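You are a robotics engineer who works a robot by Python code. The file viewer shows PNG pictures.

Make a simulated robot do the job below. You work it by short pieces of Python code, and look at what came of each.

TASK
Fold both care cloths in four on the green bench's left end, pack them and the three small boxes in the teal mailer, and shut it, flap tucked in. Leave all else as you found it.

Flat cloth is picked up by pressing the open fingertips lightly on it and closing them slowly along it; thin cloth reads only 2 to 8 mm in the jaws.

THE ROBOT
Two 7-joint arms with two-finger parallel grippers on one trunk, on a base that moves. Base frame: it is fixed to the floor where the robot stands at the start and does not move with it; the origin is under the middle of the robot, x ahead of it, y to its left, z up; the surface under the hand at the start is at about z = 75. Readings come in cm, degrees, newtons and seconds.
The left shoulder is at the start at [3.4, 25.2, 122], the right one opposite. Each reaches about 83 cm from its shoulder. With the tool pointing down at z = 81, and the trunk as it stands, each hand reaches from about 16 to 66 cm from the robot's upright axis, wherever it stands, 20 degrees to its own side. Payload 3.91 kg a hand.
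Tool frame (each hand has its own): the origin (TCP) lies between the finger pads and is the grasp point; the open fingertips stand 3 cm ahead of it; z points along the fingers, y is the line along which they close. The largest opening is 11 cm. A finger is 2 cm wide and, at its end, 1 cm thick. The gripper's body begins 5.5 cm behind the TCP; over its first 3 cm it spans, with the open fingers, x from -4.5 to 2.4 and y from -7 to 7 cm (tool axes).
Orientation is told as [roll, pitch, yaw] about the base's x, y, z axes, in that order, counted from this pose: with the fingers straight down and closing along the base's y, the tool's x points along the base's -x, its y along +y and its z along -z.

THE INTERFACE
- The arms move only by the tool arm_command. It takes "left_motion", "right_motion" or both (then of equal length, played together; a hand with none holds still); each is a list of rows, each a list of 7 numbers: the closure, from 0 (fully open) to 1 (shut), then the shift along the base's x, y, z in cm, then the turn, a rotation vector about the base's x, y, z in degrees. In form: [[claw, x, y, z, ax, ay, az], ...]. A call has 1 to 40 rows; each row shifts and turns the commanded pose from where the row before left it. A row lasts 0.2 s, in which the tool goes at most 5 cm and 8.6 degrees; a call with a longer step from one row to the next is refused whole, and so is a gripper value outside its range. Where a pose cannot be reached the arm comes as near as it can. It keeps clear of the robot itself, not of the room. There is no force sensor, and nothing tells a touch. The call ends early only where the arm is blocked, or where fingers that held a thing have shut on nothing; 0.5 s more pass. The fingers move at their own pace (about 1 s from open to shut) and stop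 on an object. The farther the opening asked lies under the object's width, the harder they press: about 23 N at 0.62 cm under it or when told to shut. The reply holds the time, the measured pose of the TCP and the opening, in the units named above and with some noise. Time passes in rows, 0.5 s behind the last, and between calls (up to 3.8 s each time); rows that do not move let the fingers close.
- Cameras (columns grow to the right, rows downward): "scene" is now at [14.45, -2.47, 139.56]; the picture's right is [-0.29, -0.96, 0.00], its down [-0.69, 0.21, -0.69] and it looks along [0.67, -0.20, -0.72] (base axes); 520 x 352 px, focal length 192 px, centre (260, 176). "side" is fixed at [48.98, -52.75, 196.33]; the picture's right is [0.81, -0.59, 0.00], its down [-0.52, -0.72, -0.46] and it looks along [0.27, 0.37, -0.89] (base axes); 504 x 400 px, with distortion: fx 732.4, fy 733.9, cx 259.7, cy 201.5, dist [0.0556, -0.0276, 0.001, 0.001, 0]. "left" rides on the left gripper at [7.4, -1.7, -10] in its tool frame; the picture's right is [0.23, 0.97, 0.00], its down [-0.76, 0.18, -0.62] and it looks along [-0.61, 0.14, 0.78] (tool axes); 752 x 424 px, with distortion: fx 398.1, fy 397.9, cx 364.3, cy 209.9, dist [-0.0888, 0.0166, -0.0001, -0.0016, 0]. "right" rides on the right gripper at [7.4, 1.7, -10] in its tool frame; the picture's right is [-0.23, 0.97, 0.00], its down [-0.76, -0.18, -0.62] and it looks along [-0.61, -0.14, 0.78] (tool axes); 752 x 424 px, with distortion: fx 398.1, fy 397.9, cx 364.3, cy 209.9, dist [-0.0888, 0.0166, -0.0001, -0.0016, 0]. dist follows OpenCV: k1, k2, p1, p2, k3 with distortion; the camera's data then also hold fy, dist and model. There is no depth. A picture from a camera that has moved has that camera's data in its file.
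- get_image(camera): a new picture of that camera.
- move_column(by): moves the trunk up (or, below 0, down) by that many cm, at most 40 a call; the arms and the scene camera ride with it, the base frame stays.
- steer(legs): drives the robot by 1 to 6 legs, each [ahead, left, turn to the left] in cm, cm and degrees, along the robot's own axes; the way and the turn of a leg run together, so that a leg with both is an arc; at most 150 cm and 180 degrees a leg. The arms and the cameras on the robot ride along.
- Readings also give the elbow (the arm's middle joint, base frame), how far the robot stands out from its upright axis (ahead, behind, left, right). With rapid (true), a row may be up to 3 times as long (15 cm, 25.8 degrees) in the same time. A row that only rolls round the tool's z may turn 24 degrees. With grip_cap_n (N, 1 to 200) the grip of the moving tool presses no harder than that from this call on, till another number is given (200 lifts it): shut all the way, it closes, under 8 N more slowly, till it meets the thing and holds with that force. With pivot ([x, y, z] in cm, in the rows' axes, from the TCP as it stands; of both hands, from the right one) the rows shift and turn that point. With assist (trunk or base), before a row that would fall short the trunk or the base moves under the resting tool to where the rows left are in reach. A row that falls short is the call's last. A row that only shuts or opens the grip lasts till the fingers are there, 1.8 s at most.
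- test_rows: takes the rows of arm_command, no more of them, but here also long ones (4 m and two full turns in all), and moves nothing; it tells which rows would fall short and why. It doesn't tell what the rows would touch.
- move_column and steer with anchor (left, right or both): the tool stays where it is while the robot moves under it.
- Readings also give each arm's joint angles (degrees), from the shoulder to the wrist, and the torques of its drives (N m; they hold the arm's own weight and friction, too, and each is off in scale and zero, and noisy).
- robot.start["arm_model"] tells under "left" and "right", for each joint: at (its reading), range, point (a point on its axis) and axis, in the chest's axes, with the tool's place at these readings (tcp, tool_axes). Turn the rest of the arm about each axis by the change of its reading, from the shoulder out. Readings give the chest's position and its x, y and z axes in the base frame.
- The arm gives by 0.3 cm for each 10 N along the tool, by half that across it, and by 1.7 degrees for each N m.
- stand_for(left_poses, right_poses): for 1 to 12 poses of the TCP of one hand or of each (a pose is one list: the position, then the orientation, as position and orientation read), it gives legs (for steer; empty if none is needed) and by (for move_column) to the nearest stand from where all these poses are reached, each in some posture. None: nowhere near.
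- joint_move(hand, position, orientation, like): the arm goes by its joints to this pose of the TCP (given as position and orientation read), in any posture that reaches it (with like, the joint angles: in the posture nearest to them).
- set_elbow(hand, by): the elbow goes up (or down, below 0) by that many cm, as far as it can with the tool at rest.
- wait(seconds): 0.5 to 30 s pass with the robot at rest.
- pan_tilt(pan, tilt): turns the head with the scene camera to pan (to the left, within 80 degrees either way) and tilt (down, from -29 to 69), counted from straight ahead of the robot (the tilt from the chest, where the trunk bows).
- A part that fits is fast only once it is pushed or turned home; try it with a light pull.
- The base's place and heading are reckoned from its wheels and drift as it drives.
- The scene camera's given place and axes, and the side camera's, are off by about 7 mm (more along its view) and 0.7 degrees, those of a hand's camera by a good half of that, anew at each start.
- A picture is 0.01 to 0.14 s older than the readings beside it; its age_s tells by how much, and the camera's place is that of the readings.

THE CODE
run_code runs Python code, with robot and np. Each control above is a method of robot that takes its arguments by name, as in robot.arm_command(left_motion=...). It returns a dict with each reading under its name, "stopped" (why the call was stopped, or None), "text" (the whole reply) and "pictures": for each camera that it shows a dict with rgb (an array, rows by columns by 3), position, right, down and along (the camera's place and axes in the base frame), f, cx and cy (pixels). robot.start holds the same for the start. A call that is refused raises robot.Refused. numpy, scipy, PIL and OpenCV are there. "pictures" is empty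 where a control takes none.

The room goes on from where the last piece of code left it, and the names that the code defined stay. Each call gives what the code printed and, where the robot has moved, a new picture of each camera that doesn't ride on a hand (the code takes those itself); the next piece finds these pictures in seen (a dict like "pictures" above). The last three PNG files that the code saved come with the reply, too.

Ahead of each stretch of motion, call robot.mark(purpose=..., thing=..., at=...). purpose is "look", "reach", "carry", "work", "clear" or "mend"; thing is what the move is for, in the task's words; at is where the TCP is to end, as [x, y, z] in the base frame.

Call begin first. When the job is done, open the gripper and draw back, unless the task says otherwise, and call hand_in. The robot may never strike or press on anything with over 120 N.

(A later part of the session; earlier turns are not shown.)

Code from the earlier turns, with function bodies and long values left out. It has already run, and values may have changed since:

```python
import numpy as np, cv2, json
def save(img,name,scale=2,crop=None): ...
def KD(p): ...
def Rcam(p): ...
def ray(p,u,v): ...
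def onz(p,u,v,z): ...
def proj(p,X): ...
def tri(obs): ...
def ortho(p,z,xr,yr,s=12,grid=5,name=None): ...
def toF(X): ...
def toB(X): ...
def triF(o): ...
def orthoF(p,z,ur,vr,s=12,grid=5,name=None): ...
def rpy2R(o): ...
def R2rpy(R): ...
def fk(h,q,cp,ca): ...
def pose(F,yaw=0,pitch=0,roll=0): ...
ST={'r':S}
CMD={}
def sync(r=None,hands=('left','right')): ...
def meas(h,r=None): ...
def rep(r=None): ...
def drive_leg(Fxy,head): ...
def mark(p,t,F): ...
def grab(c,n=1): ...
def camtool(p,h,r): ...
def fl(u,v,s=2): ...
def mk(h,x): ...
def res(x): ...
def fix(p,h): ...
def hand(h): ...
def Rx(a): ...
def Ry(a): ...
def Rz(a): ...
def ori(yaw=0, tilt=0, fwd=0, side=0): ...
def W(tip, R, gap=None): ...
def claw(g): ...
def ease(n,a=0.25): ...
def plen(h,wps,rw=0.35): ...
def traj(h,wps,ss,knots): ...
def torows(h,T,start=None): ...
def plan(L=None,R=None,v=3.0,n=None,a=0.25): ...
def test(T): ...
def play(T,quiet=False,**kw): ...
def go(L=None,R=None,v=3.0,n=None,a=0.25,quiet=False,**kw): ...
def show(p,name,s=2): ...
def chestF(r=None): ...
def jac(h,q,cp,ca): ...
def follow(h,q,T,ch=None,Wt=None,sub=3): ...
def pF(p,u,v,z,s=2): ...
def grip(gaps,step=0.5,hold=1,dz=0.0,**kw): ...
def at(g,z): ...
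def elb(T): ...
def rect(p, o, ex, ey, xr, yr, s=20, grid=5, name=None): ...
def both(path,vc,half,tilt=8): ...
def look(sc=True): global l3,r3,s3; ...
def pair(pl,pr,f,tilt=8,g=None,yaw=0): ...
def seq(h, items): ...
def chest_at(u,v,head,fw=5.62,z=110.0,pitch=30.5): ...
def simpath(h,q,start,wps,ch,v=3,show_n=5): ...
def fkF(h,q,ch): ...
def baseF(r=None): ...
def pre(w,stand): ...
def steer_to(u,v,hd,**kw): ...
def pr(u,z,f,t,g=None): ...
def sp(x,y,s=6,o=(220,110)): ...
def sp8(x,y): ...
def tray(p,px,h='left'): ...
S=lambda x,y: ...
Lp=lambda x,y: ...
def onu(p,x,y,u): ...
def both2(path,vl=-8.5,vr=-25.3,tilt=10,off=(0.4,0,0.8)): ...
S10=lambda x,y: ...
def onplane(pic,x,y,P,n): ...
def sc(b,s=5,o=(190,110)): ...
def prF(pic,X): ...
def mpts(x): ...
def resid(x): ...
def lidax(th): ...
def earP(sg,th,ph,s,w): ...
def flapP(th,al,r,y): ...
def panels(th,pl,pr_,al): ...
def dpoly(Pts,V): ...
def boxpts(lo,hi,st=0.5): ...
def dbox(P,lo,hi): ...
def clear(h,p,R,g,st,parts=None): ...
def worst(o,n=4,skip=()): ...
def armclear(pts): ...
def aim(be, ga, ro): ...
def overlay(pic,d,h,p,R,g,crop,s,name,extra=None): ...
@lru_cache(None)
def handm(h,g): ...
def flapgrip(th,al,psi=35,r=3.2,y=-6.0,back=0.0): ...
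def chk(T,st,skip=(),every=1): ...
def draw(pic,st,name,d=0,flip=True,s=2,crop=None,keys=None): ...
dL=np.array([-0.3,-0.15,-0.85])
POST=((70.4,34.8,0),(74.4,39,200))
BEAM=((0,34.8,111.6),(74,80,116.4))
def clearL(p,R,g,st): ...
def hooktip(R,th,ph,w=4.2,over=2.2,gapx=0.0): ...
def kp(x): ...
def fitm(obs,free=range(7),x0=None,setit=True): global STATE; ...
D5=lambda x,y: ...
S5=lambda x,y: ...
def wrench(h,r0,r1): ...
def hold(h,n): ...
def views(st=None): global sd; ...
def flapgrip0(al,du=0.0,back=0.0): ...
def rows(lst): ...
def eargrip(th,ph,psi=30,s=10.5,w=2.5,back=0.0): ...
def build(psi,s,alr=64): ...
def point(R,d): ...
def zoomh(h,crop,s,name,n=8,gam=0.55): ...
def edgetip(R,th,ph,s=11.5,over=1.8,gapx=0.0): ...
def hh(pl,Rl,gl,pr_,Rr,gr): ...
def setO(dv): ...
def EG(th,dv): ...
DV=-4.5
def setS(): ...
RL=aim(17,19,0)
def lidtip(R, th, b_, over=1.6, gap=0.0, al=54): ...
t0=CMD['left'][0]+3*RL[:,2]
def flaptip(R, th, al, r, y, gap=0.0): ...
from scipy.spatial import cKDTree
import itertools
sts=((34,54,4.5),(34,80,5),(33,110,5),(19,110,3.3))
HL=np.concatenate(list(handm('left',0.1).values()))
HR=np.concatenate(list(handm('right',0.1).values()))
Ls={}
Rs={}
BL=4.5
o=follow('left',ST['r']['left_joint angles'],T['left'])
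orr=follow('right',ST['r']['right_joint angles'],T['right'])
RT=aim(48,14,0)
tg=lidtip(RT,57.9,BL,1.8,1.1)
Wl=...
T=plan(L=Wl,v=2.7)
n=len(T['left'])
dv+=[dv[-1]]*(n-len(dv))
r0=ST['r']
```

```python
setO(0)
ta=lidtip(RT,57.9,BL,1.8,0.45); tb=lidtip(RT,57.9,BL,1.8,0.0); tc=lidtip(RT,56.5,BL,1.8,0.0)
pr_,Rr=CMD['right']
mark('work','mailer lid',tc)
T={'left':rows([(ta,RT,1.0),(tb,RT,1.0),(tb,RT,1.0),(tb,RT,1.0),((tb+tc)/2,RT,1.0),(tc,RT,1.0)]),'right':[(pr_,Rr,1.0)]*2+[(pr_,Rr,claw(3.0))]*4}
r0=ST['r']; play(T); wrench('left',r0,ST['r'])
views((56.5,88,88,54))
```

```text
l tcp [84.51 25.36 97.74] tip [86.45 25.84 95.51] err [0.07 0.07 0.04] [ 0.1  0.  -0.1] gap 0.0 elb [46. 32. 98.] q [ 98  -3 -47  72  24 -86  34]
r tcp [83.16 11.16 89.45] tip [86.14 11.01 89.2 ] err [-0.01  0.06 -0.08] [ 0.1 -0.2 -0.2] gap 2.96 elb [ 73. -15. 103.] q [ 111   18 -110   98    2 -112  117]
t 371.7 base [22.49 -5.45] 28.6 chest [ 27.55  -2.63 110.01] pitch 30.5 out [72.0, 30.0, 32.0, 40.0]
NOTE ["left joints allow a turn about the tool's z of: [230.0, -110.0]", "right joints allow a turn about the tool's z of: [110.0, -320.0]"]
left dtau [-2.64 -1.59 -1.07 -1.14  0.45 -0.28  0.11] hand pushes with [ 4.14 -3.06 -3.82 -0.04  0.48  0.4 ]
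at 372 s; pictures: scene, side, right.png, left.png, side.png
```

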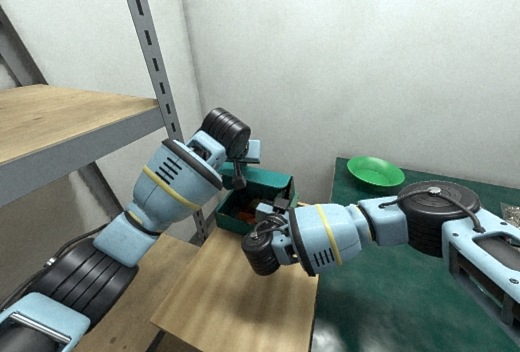

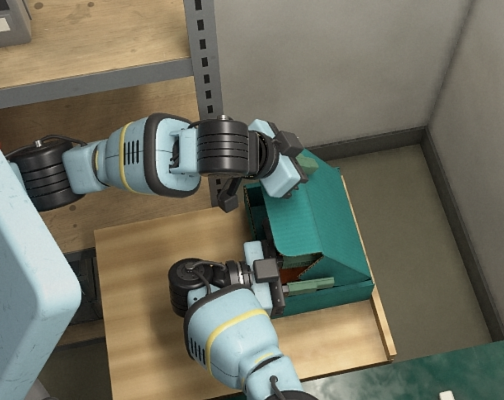

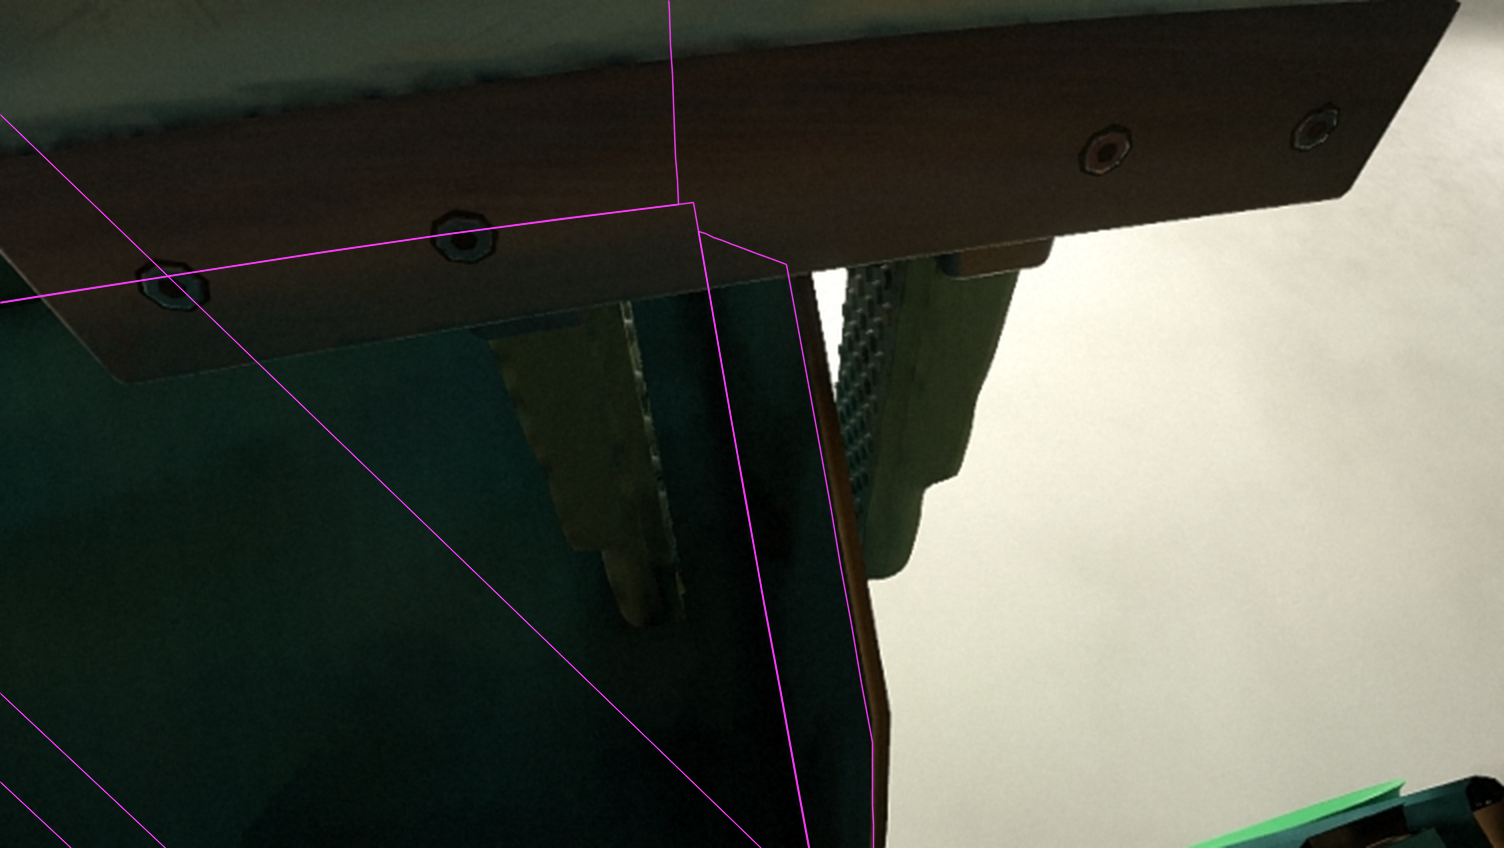

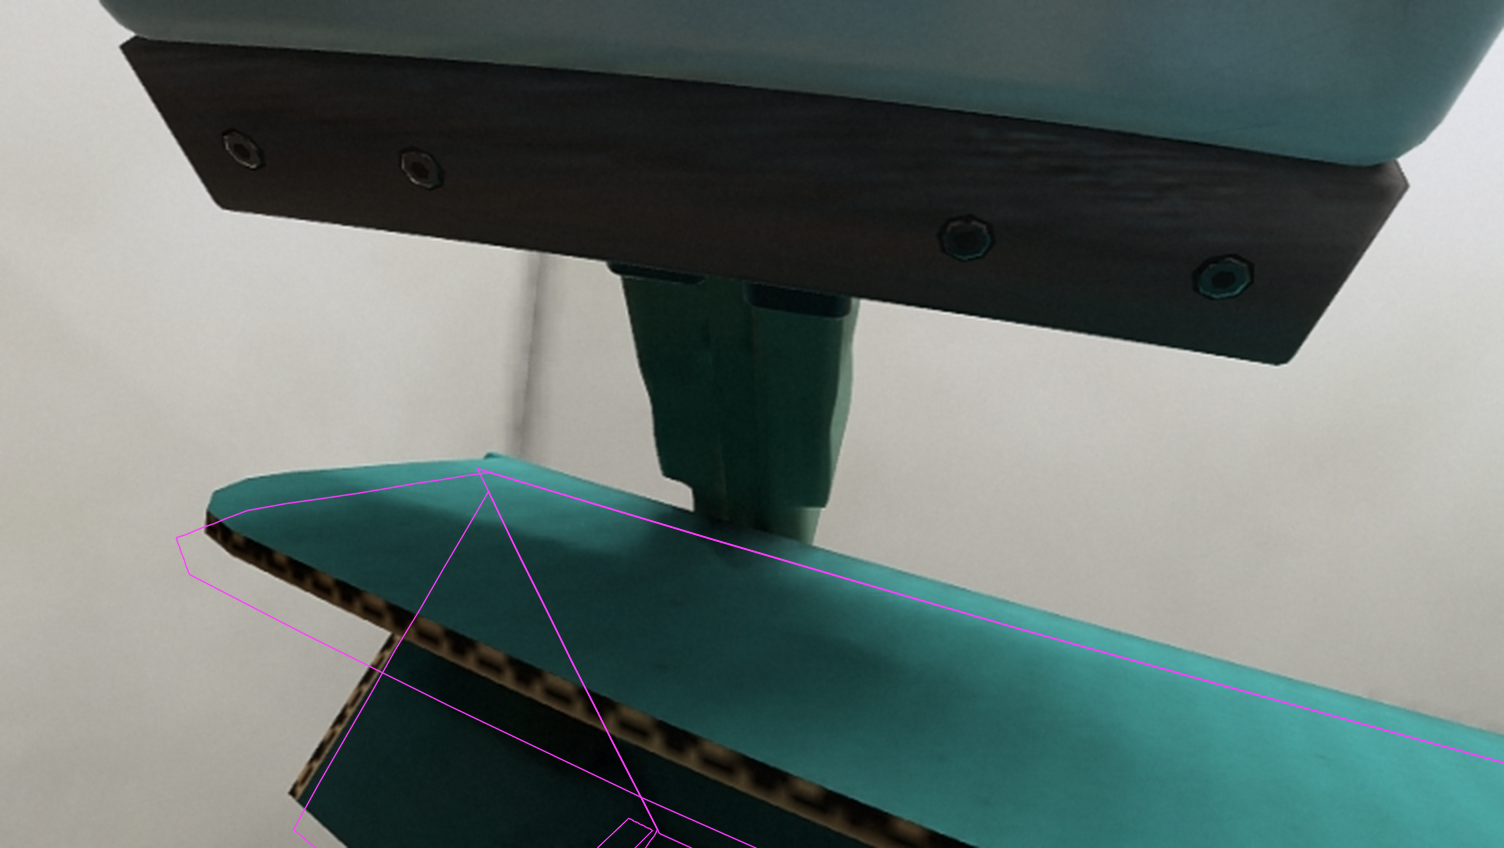

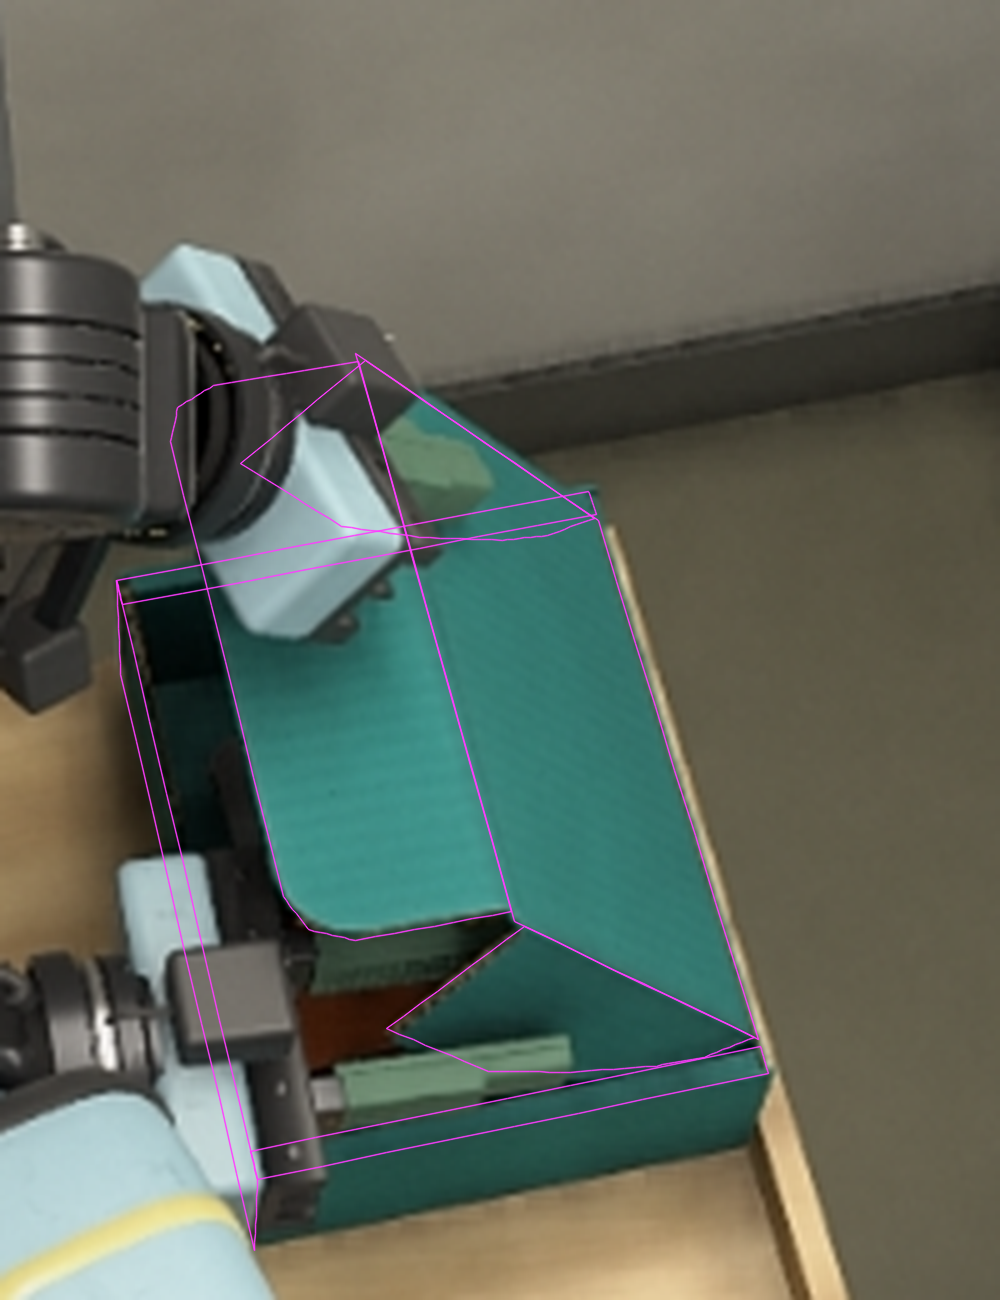

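```python
setO(0)
pr_,Rr=CMD['right']; tr0=pr_+3*Rr[:,2]; RR=aim(15,38,0); YF=-6.3
Rw1=Rz(9)@Rr
def RTh(th): return aim(48,np.interp(th,[34,57],[8,14]),0)
Wr=[W(tr0-6*Rr[:,2]+[0,-0.4,0],Rw1,3.0),W((74.8,10.8,90.6),aim(11,24,0),1.0),W((71.5,12.2,92.6),aim(14,35,0),0.0)]
T=plan(R=Wr,v=2.3); n=len(T['right']); print(n)
ths=np.interp(np.arange(n),[0,2,n-1],[56.5,56.0,49])
T['left']=rows([(lidtip(RTh(th),th,BL,1.8),RTh(th),1.0) for th in ths])
orr=follow('right',ST['r']['right_joint angles'],T['right']); o=follow('left',ST['r']['left_joint angles'],T['left'])
for i in range(n):
    pl,Rl,_=T['left'][i]; p,R,c=T['right'][i]; g=max(0.1,(1-c)*11)
    print(i,round(ths[i],1),(p+3*R[:,2]).round(1),round(g,1),worst(clear('right',p,R,g,(ths[i]+1,88,87,54)),2),hh(pl,Rl,0.1,p,R,g),orr[i][0].round(0),armclear(o[i][1]))
test(T)
```

```text
10
0 56.5 [85.4 10.9 89.3] 3.0 [(('f-', 'earR'), 0.7), (('f+', 'earR'), 1.7)] 7.2 [ 111.   18. -110.  101.    2. -113.  117.] (np.float64(4.8), np.float64(4.1))
1 56.2 [83.9 10.9 89.4] 3.0 [(('f-', 'earR'), 0.9), (('f+', 'earR'), 1.7)] 7.3 [ 112.   19. -111.  104.    1. -114.  117.] (np.float64(4.8), np.float64(4.1))
2 56.0 [81.9 10.9 89.6] 3.0 [(('f-', 'earR'), 0.9), (('f+', 'earR'), 1.7)] 7.5 [ 112.   19. -112.  109.   -0. -115.  117.] (np.float64(4.8), np.float64(4.1))
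3 55.0 [80.  10.8 89.8] 2.9 [(('f-', 'earR'), 1.0), (('f+', 'earR'), 1.9)] 7.5 [ 112.   20. -113.  113.   -1. -115.  117.] (np.float64(4.8), np.float64(4.1))
4 54.0 [78.2 10.8 90. ] 2.3 [(('f-', 'earR'), 1.9), (('f+', 'earR'), 2.7)] 7.5 [ 114.   22. -114.  119.   -2. -114.  116.] (np.float64(4.9), np.float64(4.2))
5 53.0 [76.6 10.8 90.2] 1.7 [(('f-', 'earR'), 3.3), (('f+', 'earR'), 4.0)] 7.9 [ 115.   24. -115.  125.   -2. -111.  115.] (np.float64(4.9), np.float64(4.2))
6 52.0 [75.  10.8 90.6] 1.1 [(('f-', 'earR'), 4.6), (('f+', 'flap'), 5.1)] 8.6 [ 117.   26. -116.  129.   -3. -108.  114.] (np.float64(4.9), np.float64(4.2))
7 51.0 [73.3 11.2 91.3] 0.5 [(('f-', 'flap'), 4.8), (('f+', 'flap'), 4.9)] 9.2 [ 119.   27. -117.  133.   -2. -104.  113.] (np.float64(5.0), np.float64(4.2))
8 50.0 [72.1 11.9 92.2] 0.2 [(('f-', 'flap'), 4.6), (('f+', 'flap'), 4.8)] 8.3 [ 120.   28. -116.  136.   -1. -101.  111.] (np.float64(5.0), np.float64(4.3))
9 49.0 [71.5 12.2 92.6] 0.1 [(('f-', 'flap'), 4.4), (('f+', 'flap'), 4.8)] 7.7 [ 121.   28. -116.  137.   -0. -100.  111.] (np.float64(5.1), np.float64(4.3))
test 10 rows: every row is in reach
at 372 s; pictures: scene, side
```

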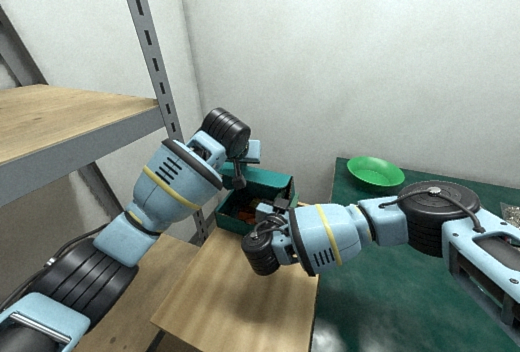

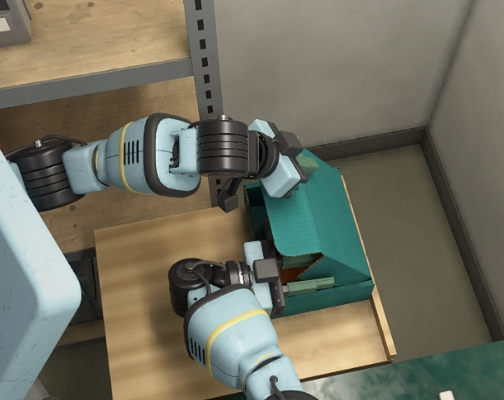

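```python
Rw1=Rz(13)@Rr
Wr=[W(tr0-6*Rr[:,2]+[0,-0.4,0],Rw1,3.0),W((75.0,10.9,90.6),aim(11,26,0),1.0),W((71.8,12.4,92.8),aim(14,36,0),0.0)]
T=plan(R=Wr,v=2.3); n=len(T['right']); print(n)
ths=np.interp(np.arange(n),[0,2,n-1],[56.3,55.5,49])
T['left']=rows([(lidtip(RTh(th),th,BL,1.8),RTh(th),1.0) for th in ths])
print(min(worst(clear('right',p,R,max(0.1,(1-c)*11),(th+1,88,87,54)),1)[0][1] for (p,R,c),th in zip(T['right'],ths)))
mark('work','mailer lid',T['left'][-1][0])
r0=ST['r']; play(T); wrench('left',r0,ST['r'])
views((50,88,88,54))
```

```text
9
0.8
l tcp [82.65 25.33 96.34] tip [84.62 25.74 94.12] err [ 0.06  0.02 -0.01] [ 0.2 -0.2 -0.2] gap 0.0 elb [45. 34. 97.] q [ 95   1 -48  79  26 -86  34]
r tcp [69.44 10.73 93.42] tip [71.8  12.44 92.71] err [-0.    0.04 -0.11] [ 0.1 -0.3  0. ] gap 0.0 elb [ 75. -21. 108.] q [ 122   29 -116  136   -1  -98  111]
t 374.0 base [22.48 -5.46] 28.6 chest [ 27.56  -2.63 109.95] pitch 30.5 out [70.0, 31.0, 32.0, 46.0]
NOTE ["left joints allow a turn about the tool's z of: [240.0, -110.0]", "right joints allow a turn about the tool's z of: [160.0, -320.0]"]
left dtau [ 0.84  1.36  1.22 -0.47 -0.35 -0.16 -0.11] hand pushes with [ 0.76  2.95  1.78 -0.29  0.3  -0.15]
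at 374 s; pictures: scene, side, right.png, left.png, side.png
```

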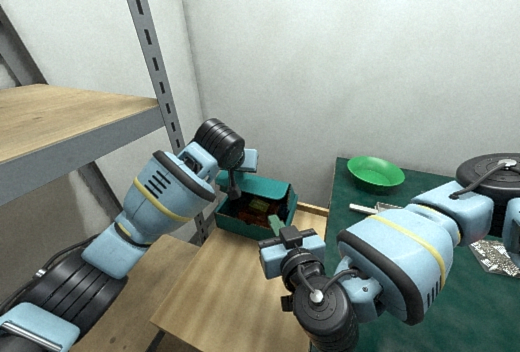

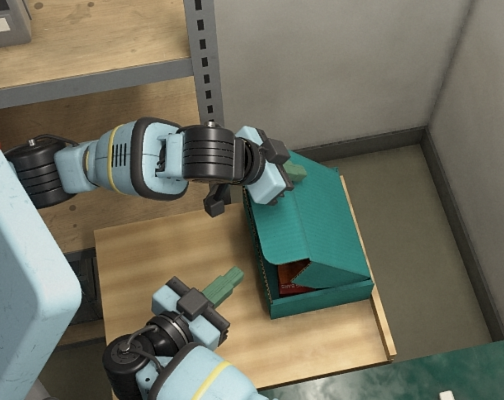

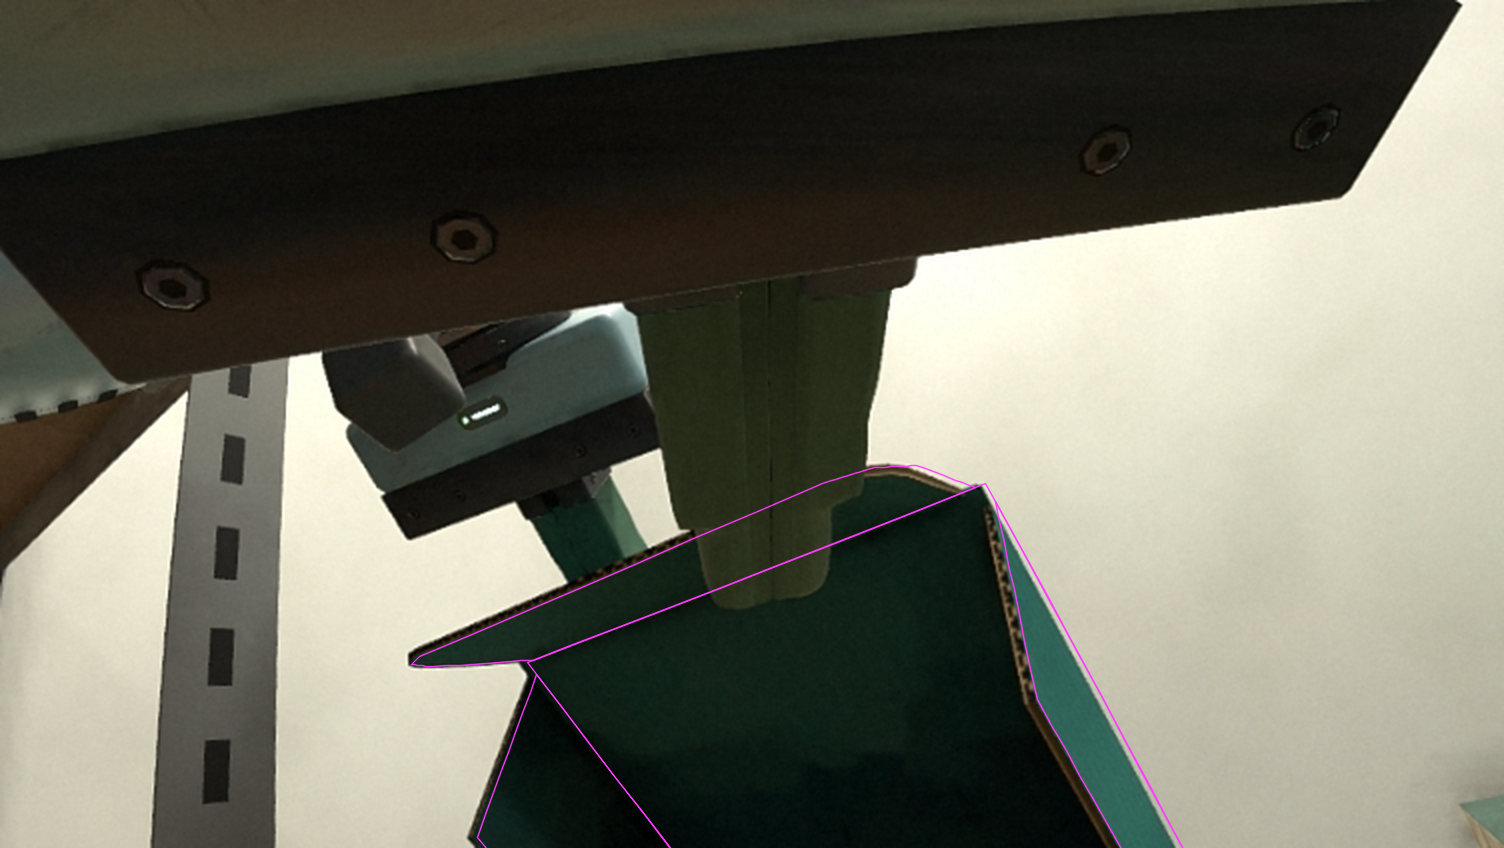

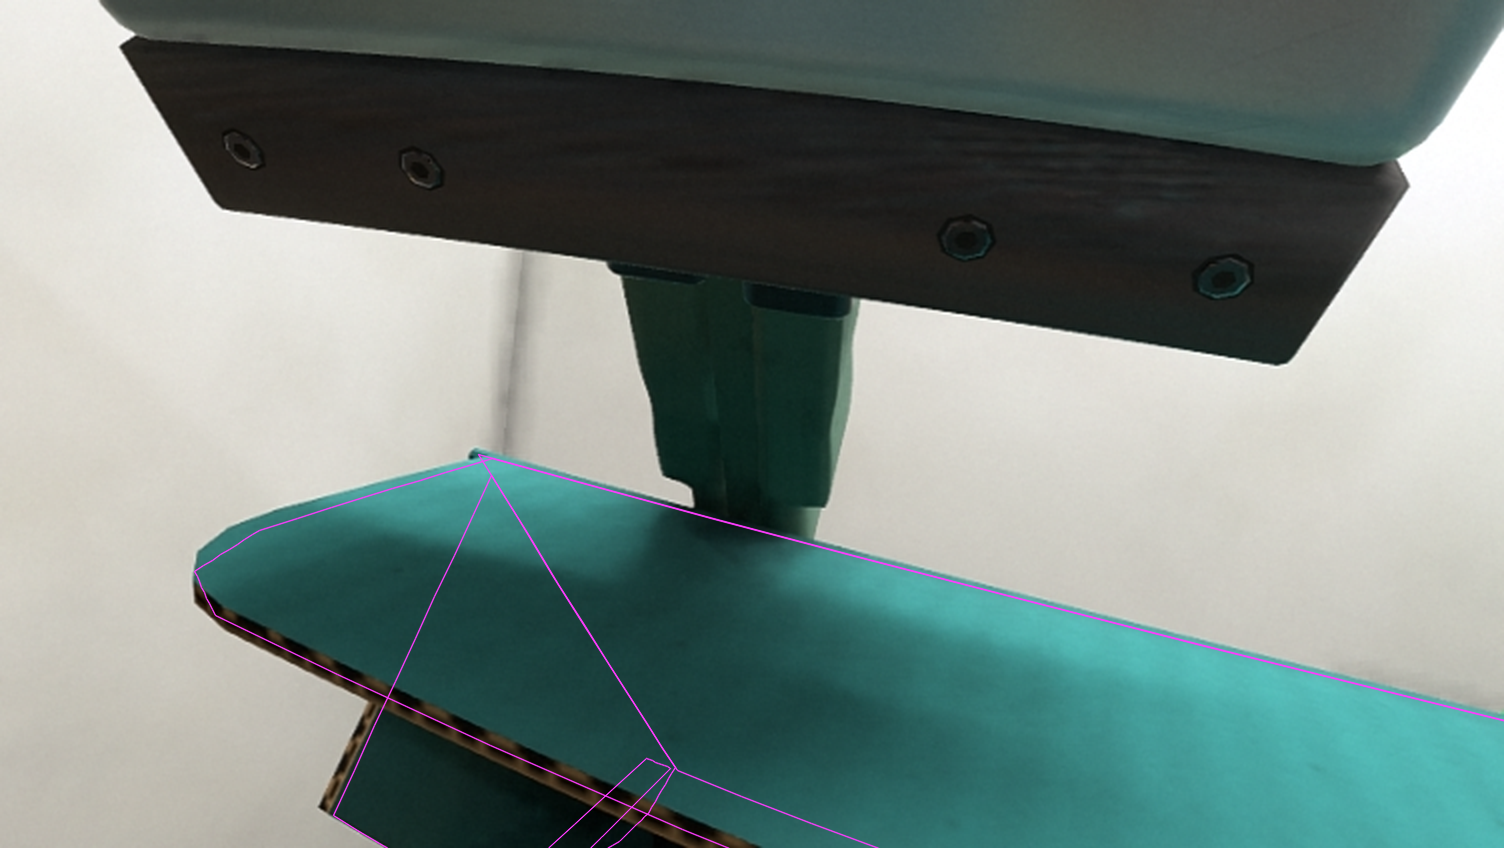

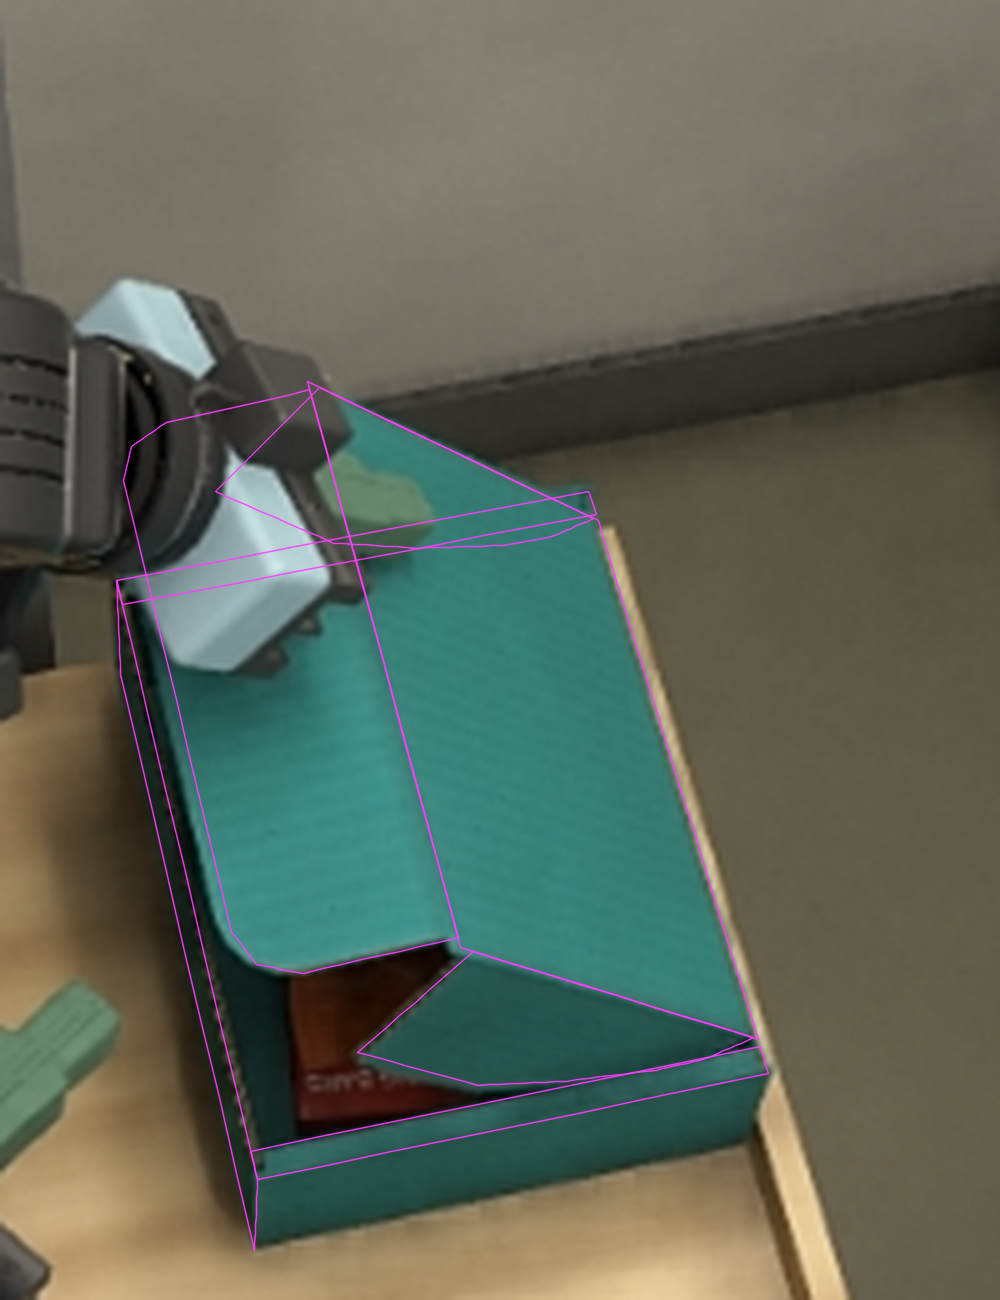

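```python
s=grab('scene',10); a=(np.clip(s['rgb']/255.,0,1)**0.6*255).astype(np.uint8); save(a,'zs.png',10,(205,165,315,250))
d=grab('side',10); a=(np.clip(d['rgb']/255.,0,1)**0.6*255).astype(np.uint8); save(a,'zd.png',8,(235,200,385,330))
```

```text
at 374 s; pictures: zs.png, zd.png
```

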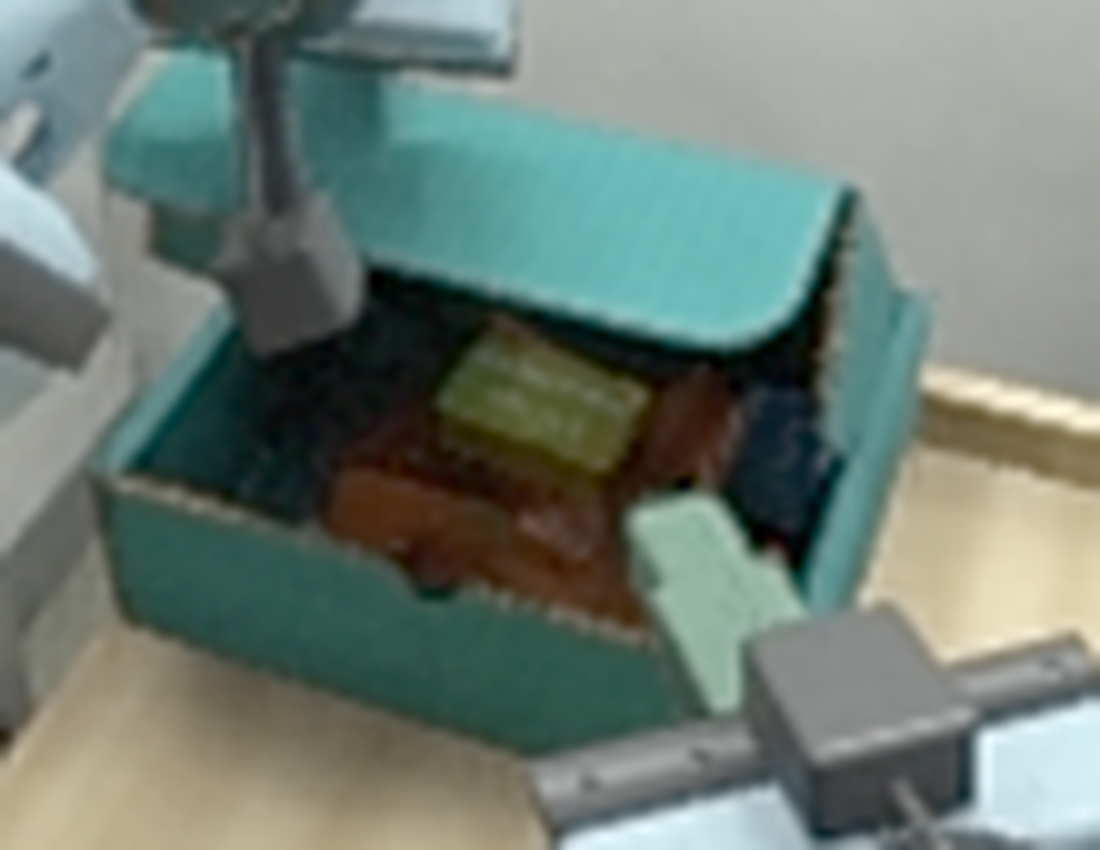

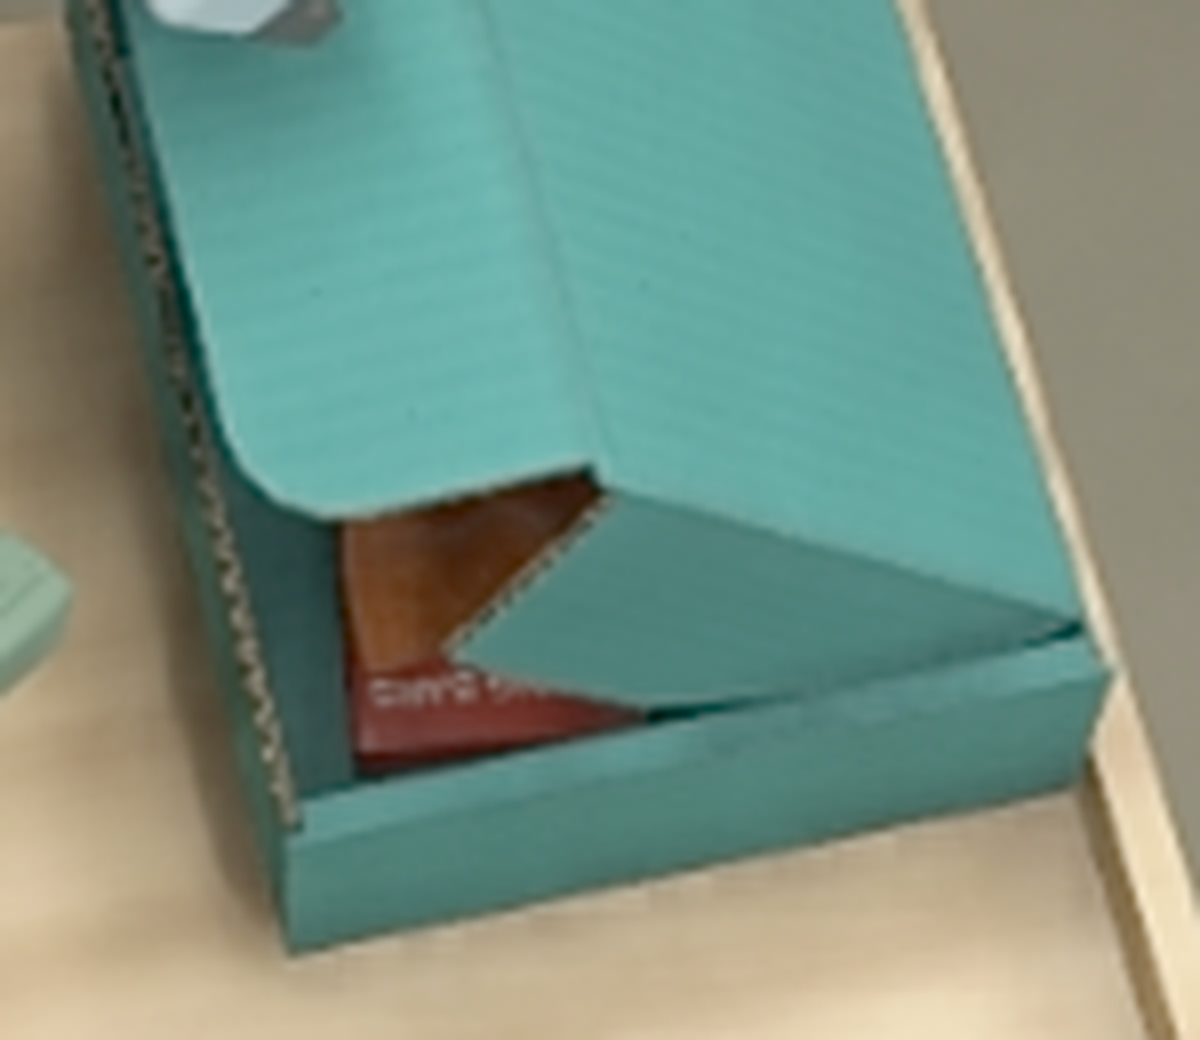

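```python
setO(0)
ths=[49-15*s for s in ease(8)]
TL=rows([(lidtip(RTh(th),th,BL,1.8),RTh(th),1.0) for th in ths])
pr_,Rr=CMD['right']; tr0=pr_+3*Rr[:,2]
tpre=flaptip(RR,34.5,54,4.9,YF,1.0)
TRr=hold('right',5)+seq('right',[(tr0+(tpre-tr0)*0.25+[0,0,0.3],RR,0,1),(tr0+(tpre-tr0)*0.65+[0,0,0.4],RR,0,1),(tpre,RR,0,1)])
als=[54+56*s for s in ease(8)]
F1=rows([(flaptip(RR,34.5,54,4.9,YF,0.0),RR,1.0)]+[(flaptip(RR,34.5,al,4.9,YF),RR,1.0) for al in als])
TA={'left':TL,'right':TRr}; TB={'left':[TL[-1]]*len(F1),'right':F1}
T={h:TA[h]+TB[h] for h in TA}; sts=[(th+.5,88,88,54) for th in ths]+[(34.5,88,88,al) for al in [54]+als]
orr=follow('right',ST['r']['right_joint angles'],T['right']); o=follow('left',ST['r']['left_joint angles'],T['left'])
for i,st in enumerate(sts):
    pl,Rl,_=T['left'][i]; p,R,c=T['right'][i]
    print(i,np.round(st)[[0,3]],(p+3*R[:,2]).round(1),worst(clear('right',p,R,0.1,st),3),hh(pl,Rl,0.1,p,R,0.1),armclear(o[i][1])[0],round(dbox(pl+HL@Rl.T,*POST).min(),1))
print(orr[-1][0].round(0)); test(T)
```

```text
0 [49. 54.] [71.8 12.4 92.8] [(('f-', 'flap'), 3.6), (('f+', 'flap'), 4.0), (('f-', 'earR'), 7.9)] 7.3 5.2 5.8
1 [47. 54.] [71.8 12.4 92.8] [(('f-', 'flap'), 3.1), (('f+', 'flap'), 3.5), (('f-', 'earR'), 7.9)] 7.2 5.3 5.7
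2 [44. 54.] [71.8 12.4 92.8] [(('f-', 'flap'), 2.6), (('f+', 'flap'), 3.0), (('f-', 'earR'), 7.9)] 7.2 5.5 5.5
3 [42. 54.] [71.8 12.4 92.8] [(('f-', 'flap'), 2.4), (('f+', 'flap'), 2.8), (('f-', 'earR'), 7.9)] 7.2 5.6 5.4
4 [40. 54.] [71.8 12.4 92.8] [(('f-', 'flap'), 2.2), (('f+', 'flap'), 2.6), (('f-', 'earR'), 7.9)] 7.2 5.7 5.2
5 [37. 54.] [72.5 13.1 93.1] [(('f-', 'flap'), 1.4), (('f+', 'flap'), 1.8), (('f-', 'lid'), 6.8)] 6.8 5.9 5.1
6 [35. 54.] [73.6 14.3 93.1] [(('f-', 'flap'), 1.5), (('f+', 'flap'), 1.7), (('f-', 'lid'), 5.5)] 5.3 6.0 5.0
7 [34. 54.] [74.6 15.4 92.7] [(('f-', 'flap'), 1.0), (('f+', 'flap'), 1.2), (('f-', 'lid'), 4.3)] 4.3 6.1 5.0
8 [34. 54.] [75.  15.4 91.8] [(('f-', 'flap'), 0.0), (('f+', 'flap'), 0.2), (('f-', 'lid'), 3.8)] 4.4 6.1 5.0
9 [34. 57.] [75.  15.4 91.5] [(('f-', 'flap'), -0.0), (('f+', 'flap'), 0.3), (('f-', 'lid'), 3.8)] 4.3 6.1 5.0
10 [34. 65.] [75.1 15.5 90.9] [(('f-', 'flap'), 0.0), (('f+', 'flap'), 0.3), (('f-', 'lid'), 3.6)] 4.3 6.1 5.0
11 [34. 73.] [75.4 15.5 90.2] [(('f-', 'flap'), 0.0), (('f+', 'flap'), 0.4), (('f-', 'lid'), 3.4)] 4.4 6.1 5.0
12 [34. 82.] [75.9 15.6 89.6] [(('f-', 'flap'), 0.0), (('f+', 'flap'), 0.5), (('f-', 'lid'), 3.3)] 4.6 6.1 5.0
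13 [34. 91.] [76.3 15.6 89. ] [(('f-', 'flap'), 0.0), (('f+', 'flap'), 0.6), (('f-', 'lid'), 3.2)] 4.9 6.1 5.0
14 [34. 99.] [76.9 15.5 88.4] [(('f-', 'flap'), 0.0), (('f+', 'flap'), 0.6), (('f-', 'lid'), 3.3)] 5.3 6.1 5.0
15 [ 34. 107.] [77.5 15.5 87.9] [(('f-', 'flap'), 0.0), (('f+', 'flap'), 0.7), (('f-', 'lid'), 3.4)] 5.7 6.1 5.0
16 [ 34. 110.] [77.7 15.5 87.6] [(('f-', 'flap'), 0.0), (('f+', 'flap'), 0.7), (('f-', 'earR'), 3.2)] 5.9 6.1 5.0
[ 119.   30. -119.  122.   -5.  -81.  113.]
test 17 rows: every row is in reach
at 374 s; pictures: scene, side
```

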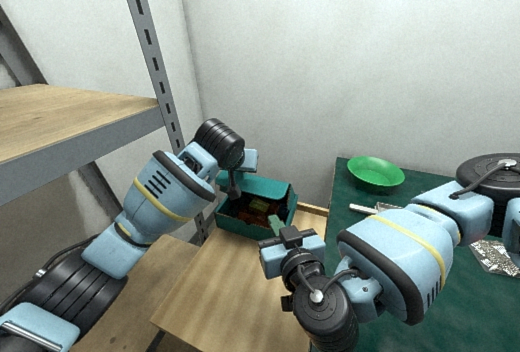

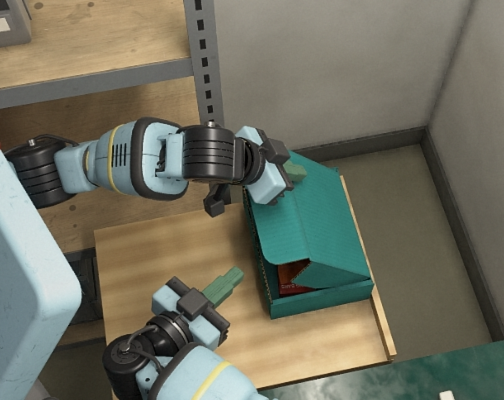

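```python
mark('work','mailer lid',TL[-1][0])
r0=ST['r']; play(TA); wrench('left',r0,ST['r'])
views((34.5,89,89,54))
```

```text
l tcp [79.86 25.17 93.25] tip [81.85 25.46 91.03] err [ 0.08  0.02 -0.05] [ 0.1 -0.2  0.2] gap 0.0 elb [43. 35. 93.] q [ 90   6 -49  88  27 -86  33]
r tcp [72.38 13.67 93.41] tip [74.67 15.44 92.63] err [ 0.03  0.06 -0.08] [-0.2 -0.  -0.2] gap 0.0 elb [ 75. -21. 109.] q [ 124   29 -115  130    2  -88  110]
t 376.0 base [22.48 -5.46] 28.6 chest [ 27.63  -2.62 109.78] pitch 30.6 out [68.0, 31.0, 33.0, 46.0]
NOTE ["left joints allow a turn about the tool's z of: [250.0, -120.0]", "right joints allow a turn about the tool's z of: [160.0, -320.0]"]
left dtau [-1.53 -0.16  0.21  0.66  0.15  0.   -0.03] hand pushes with [-5.12 -0.16 -1.87 -0.44 -0.85 -0.16]
at 376 s; pictures: scene, side, right.png, left.png, side.png
```

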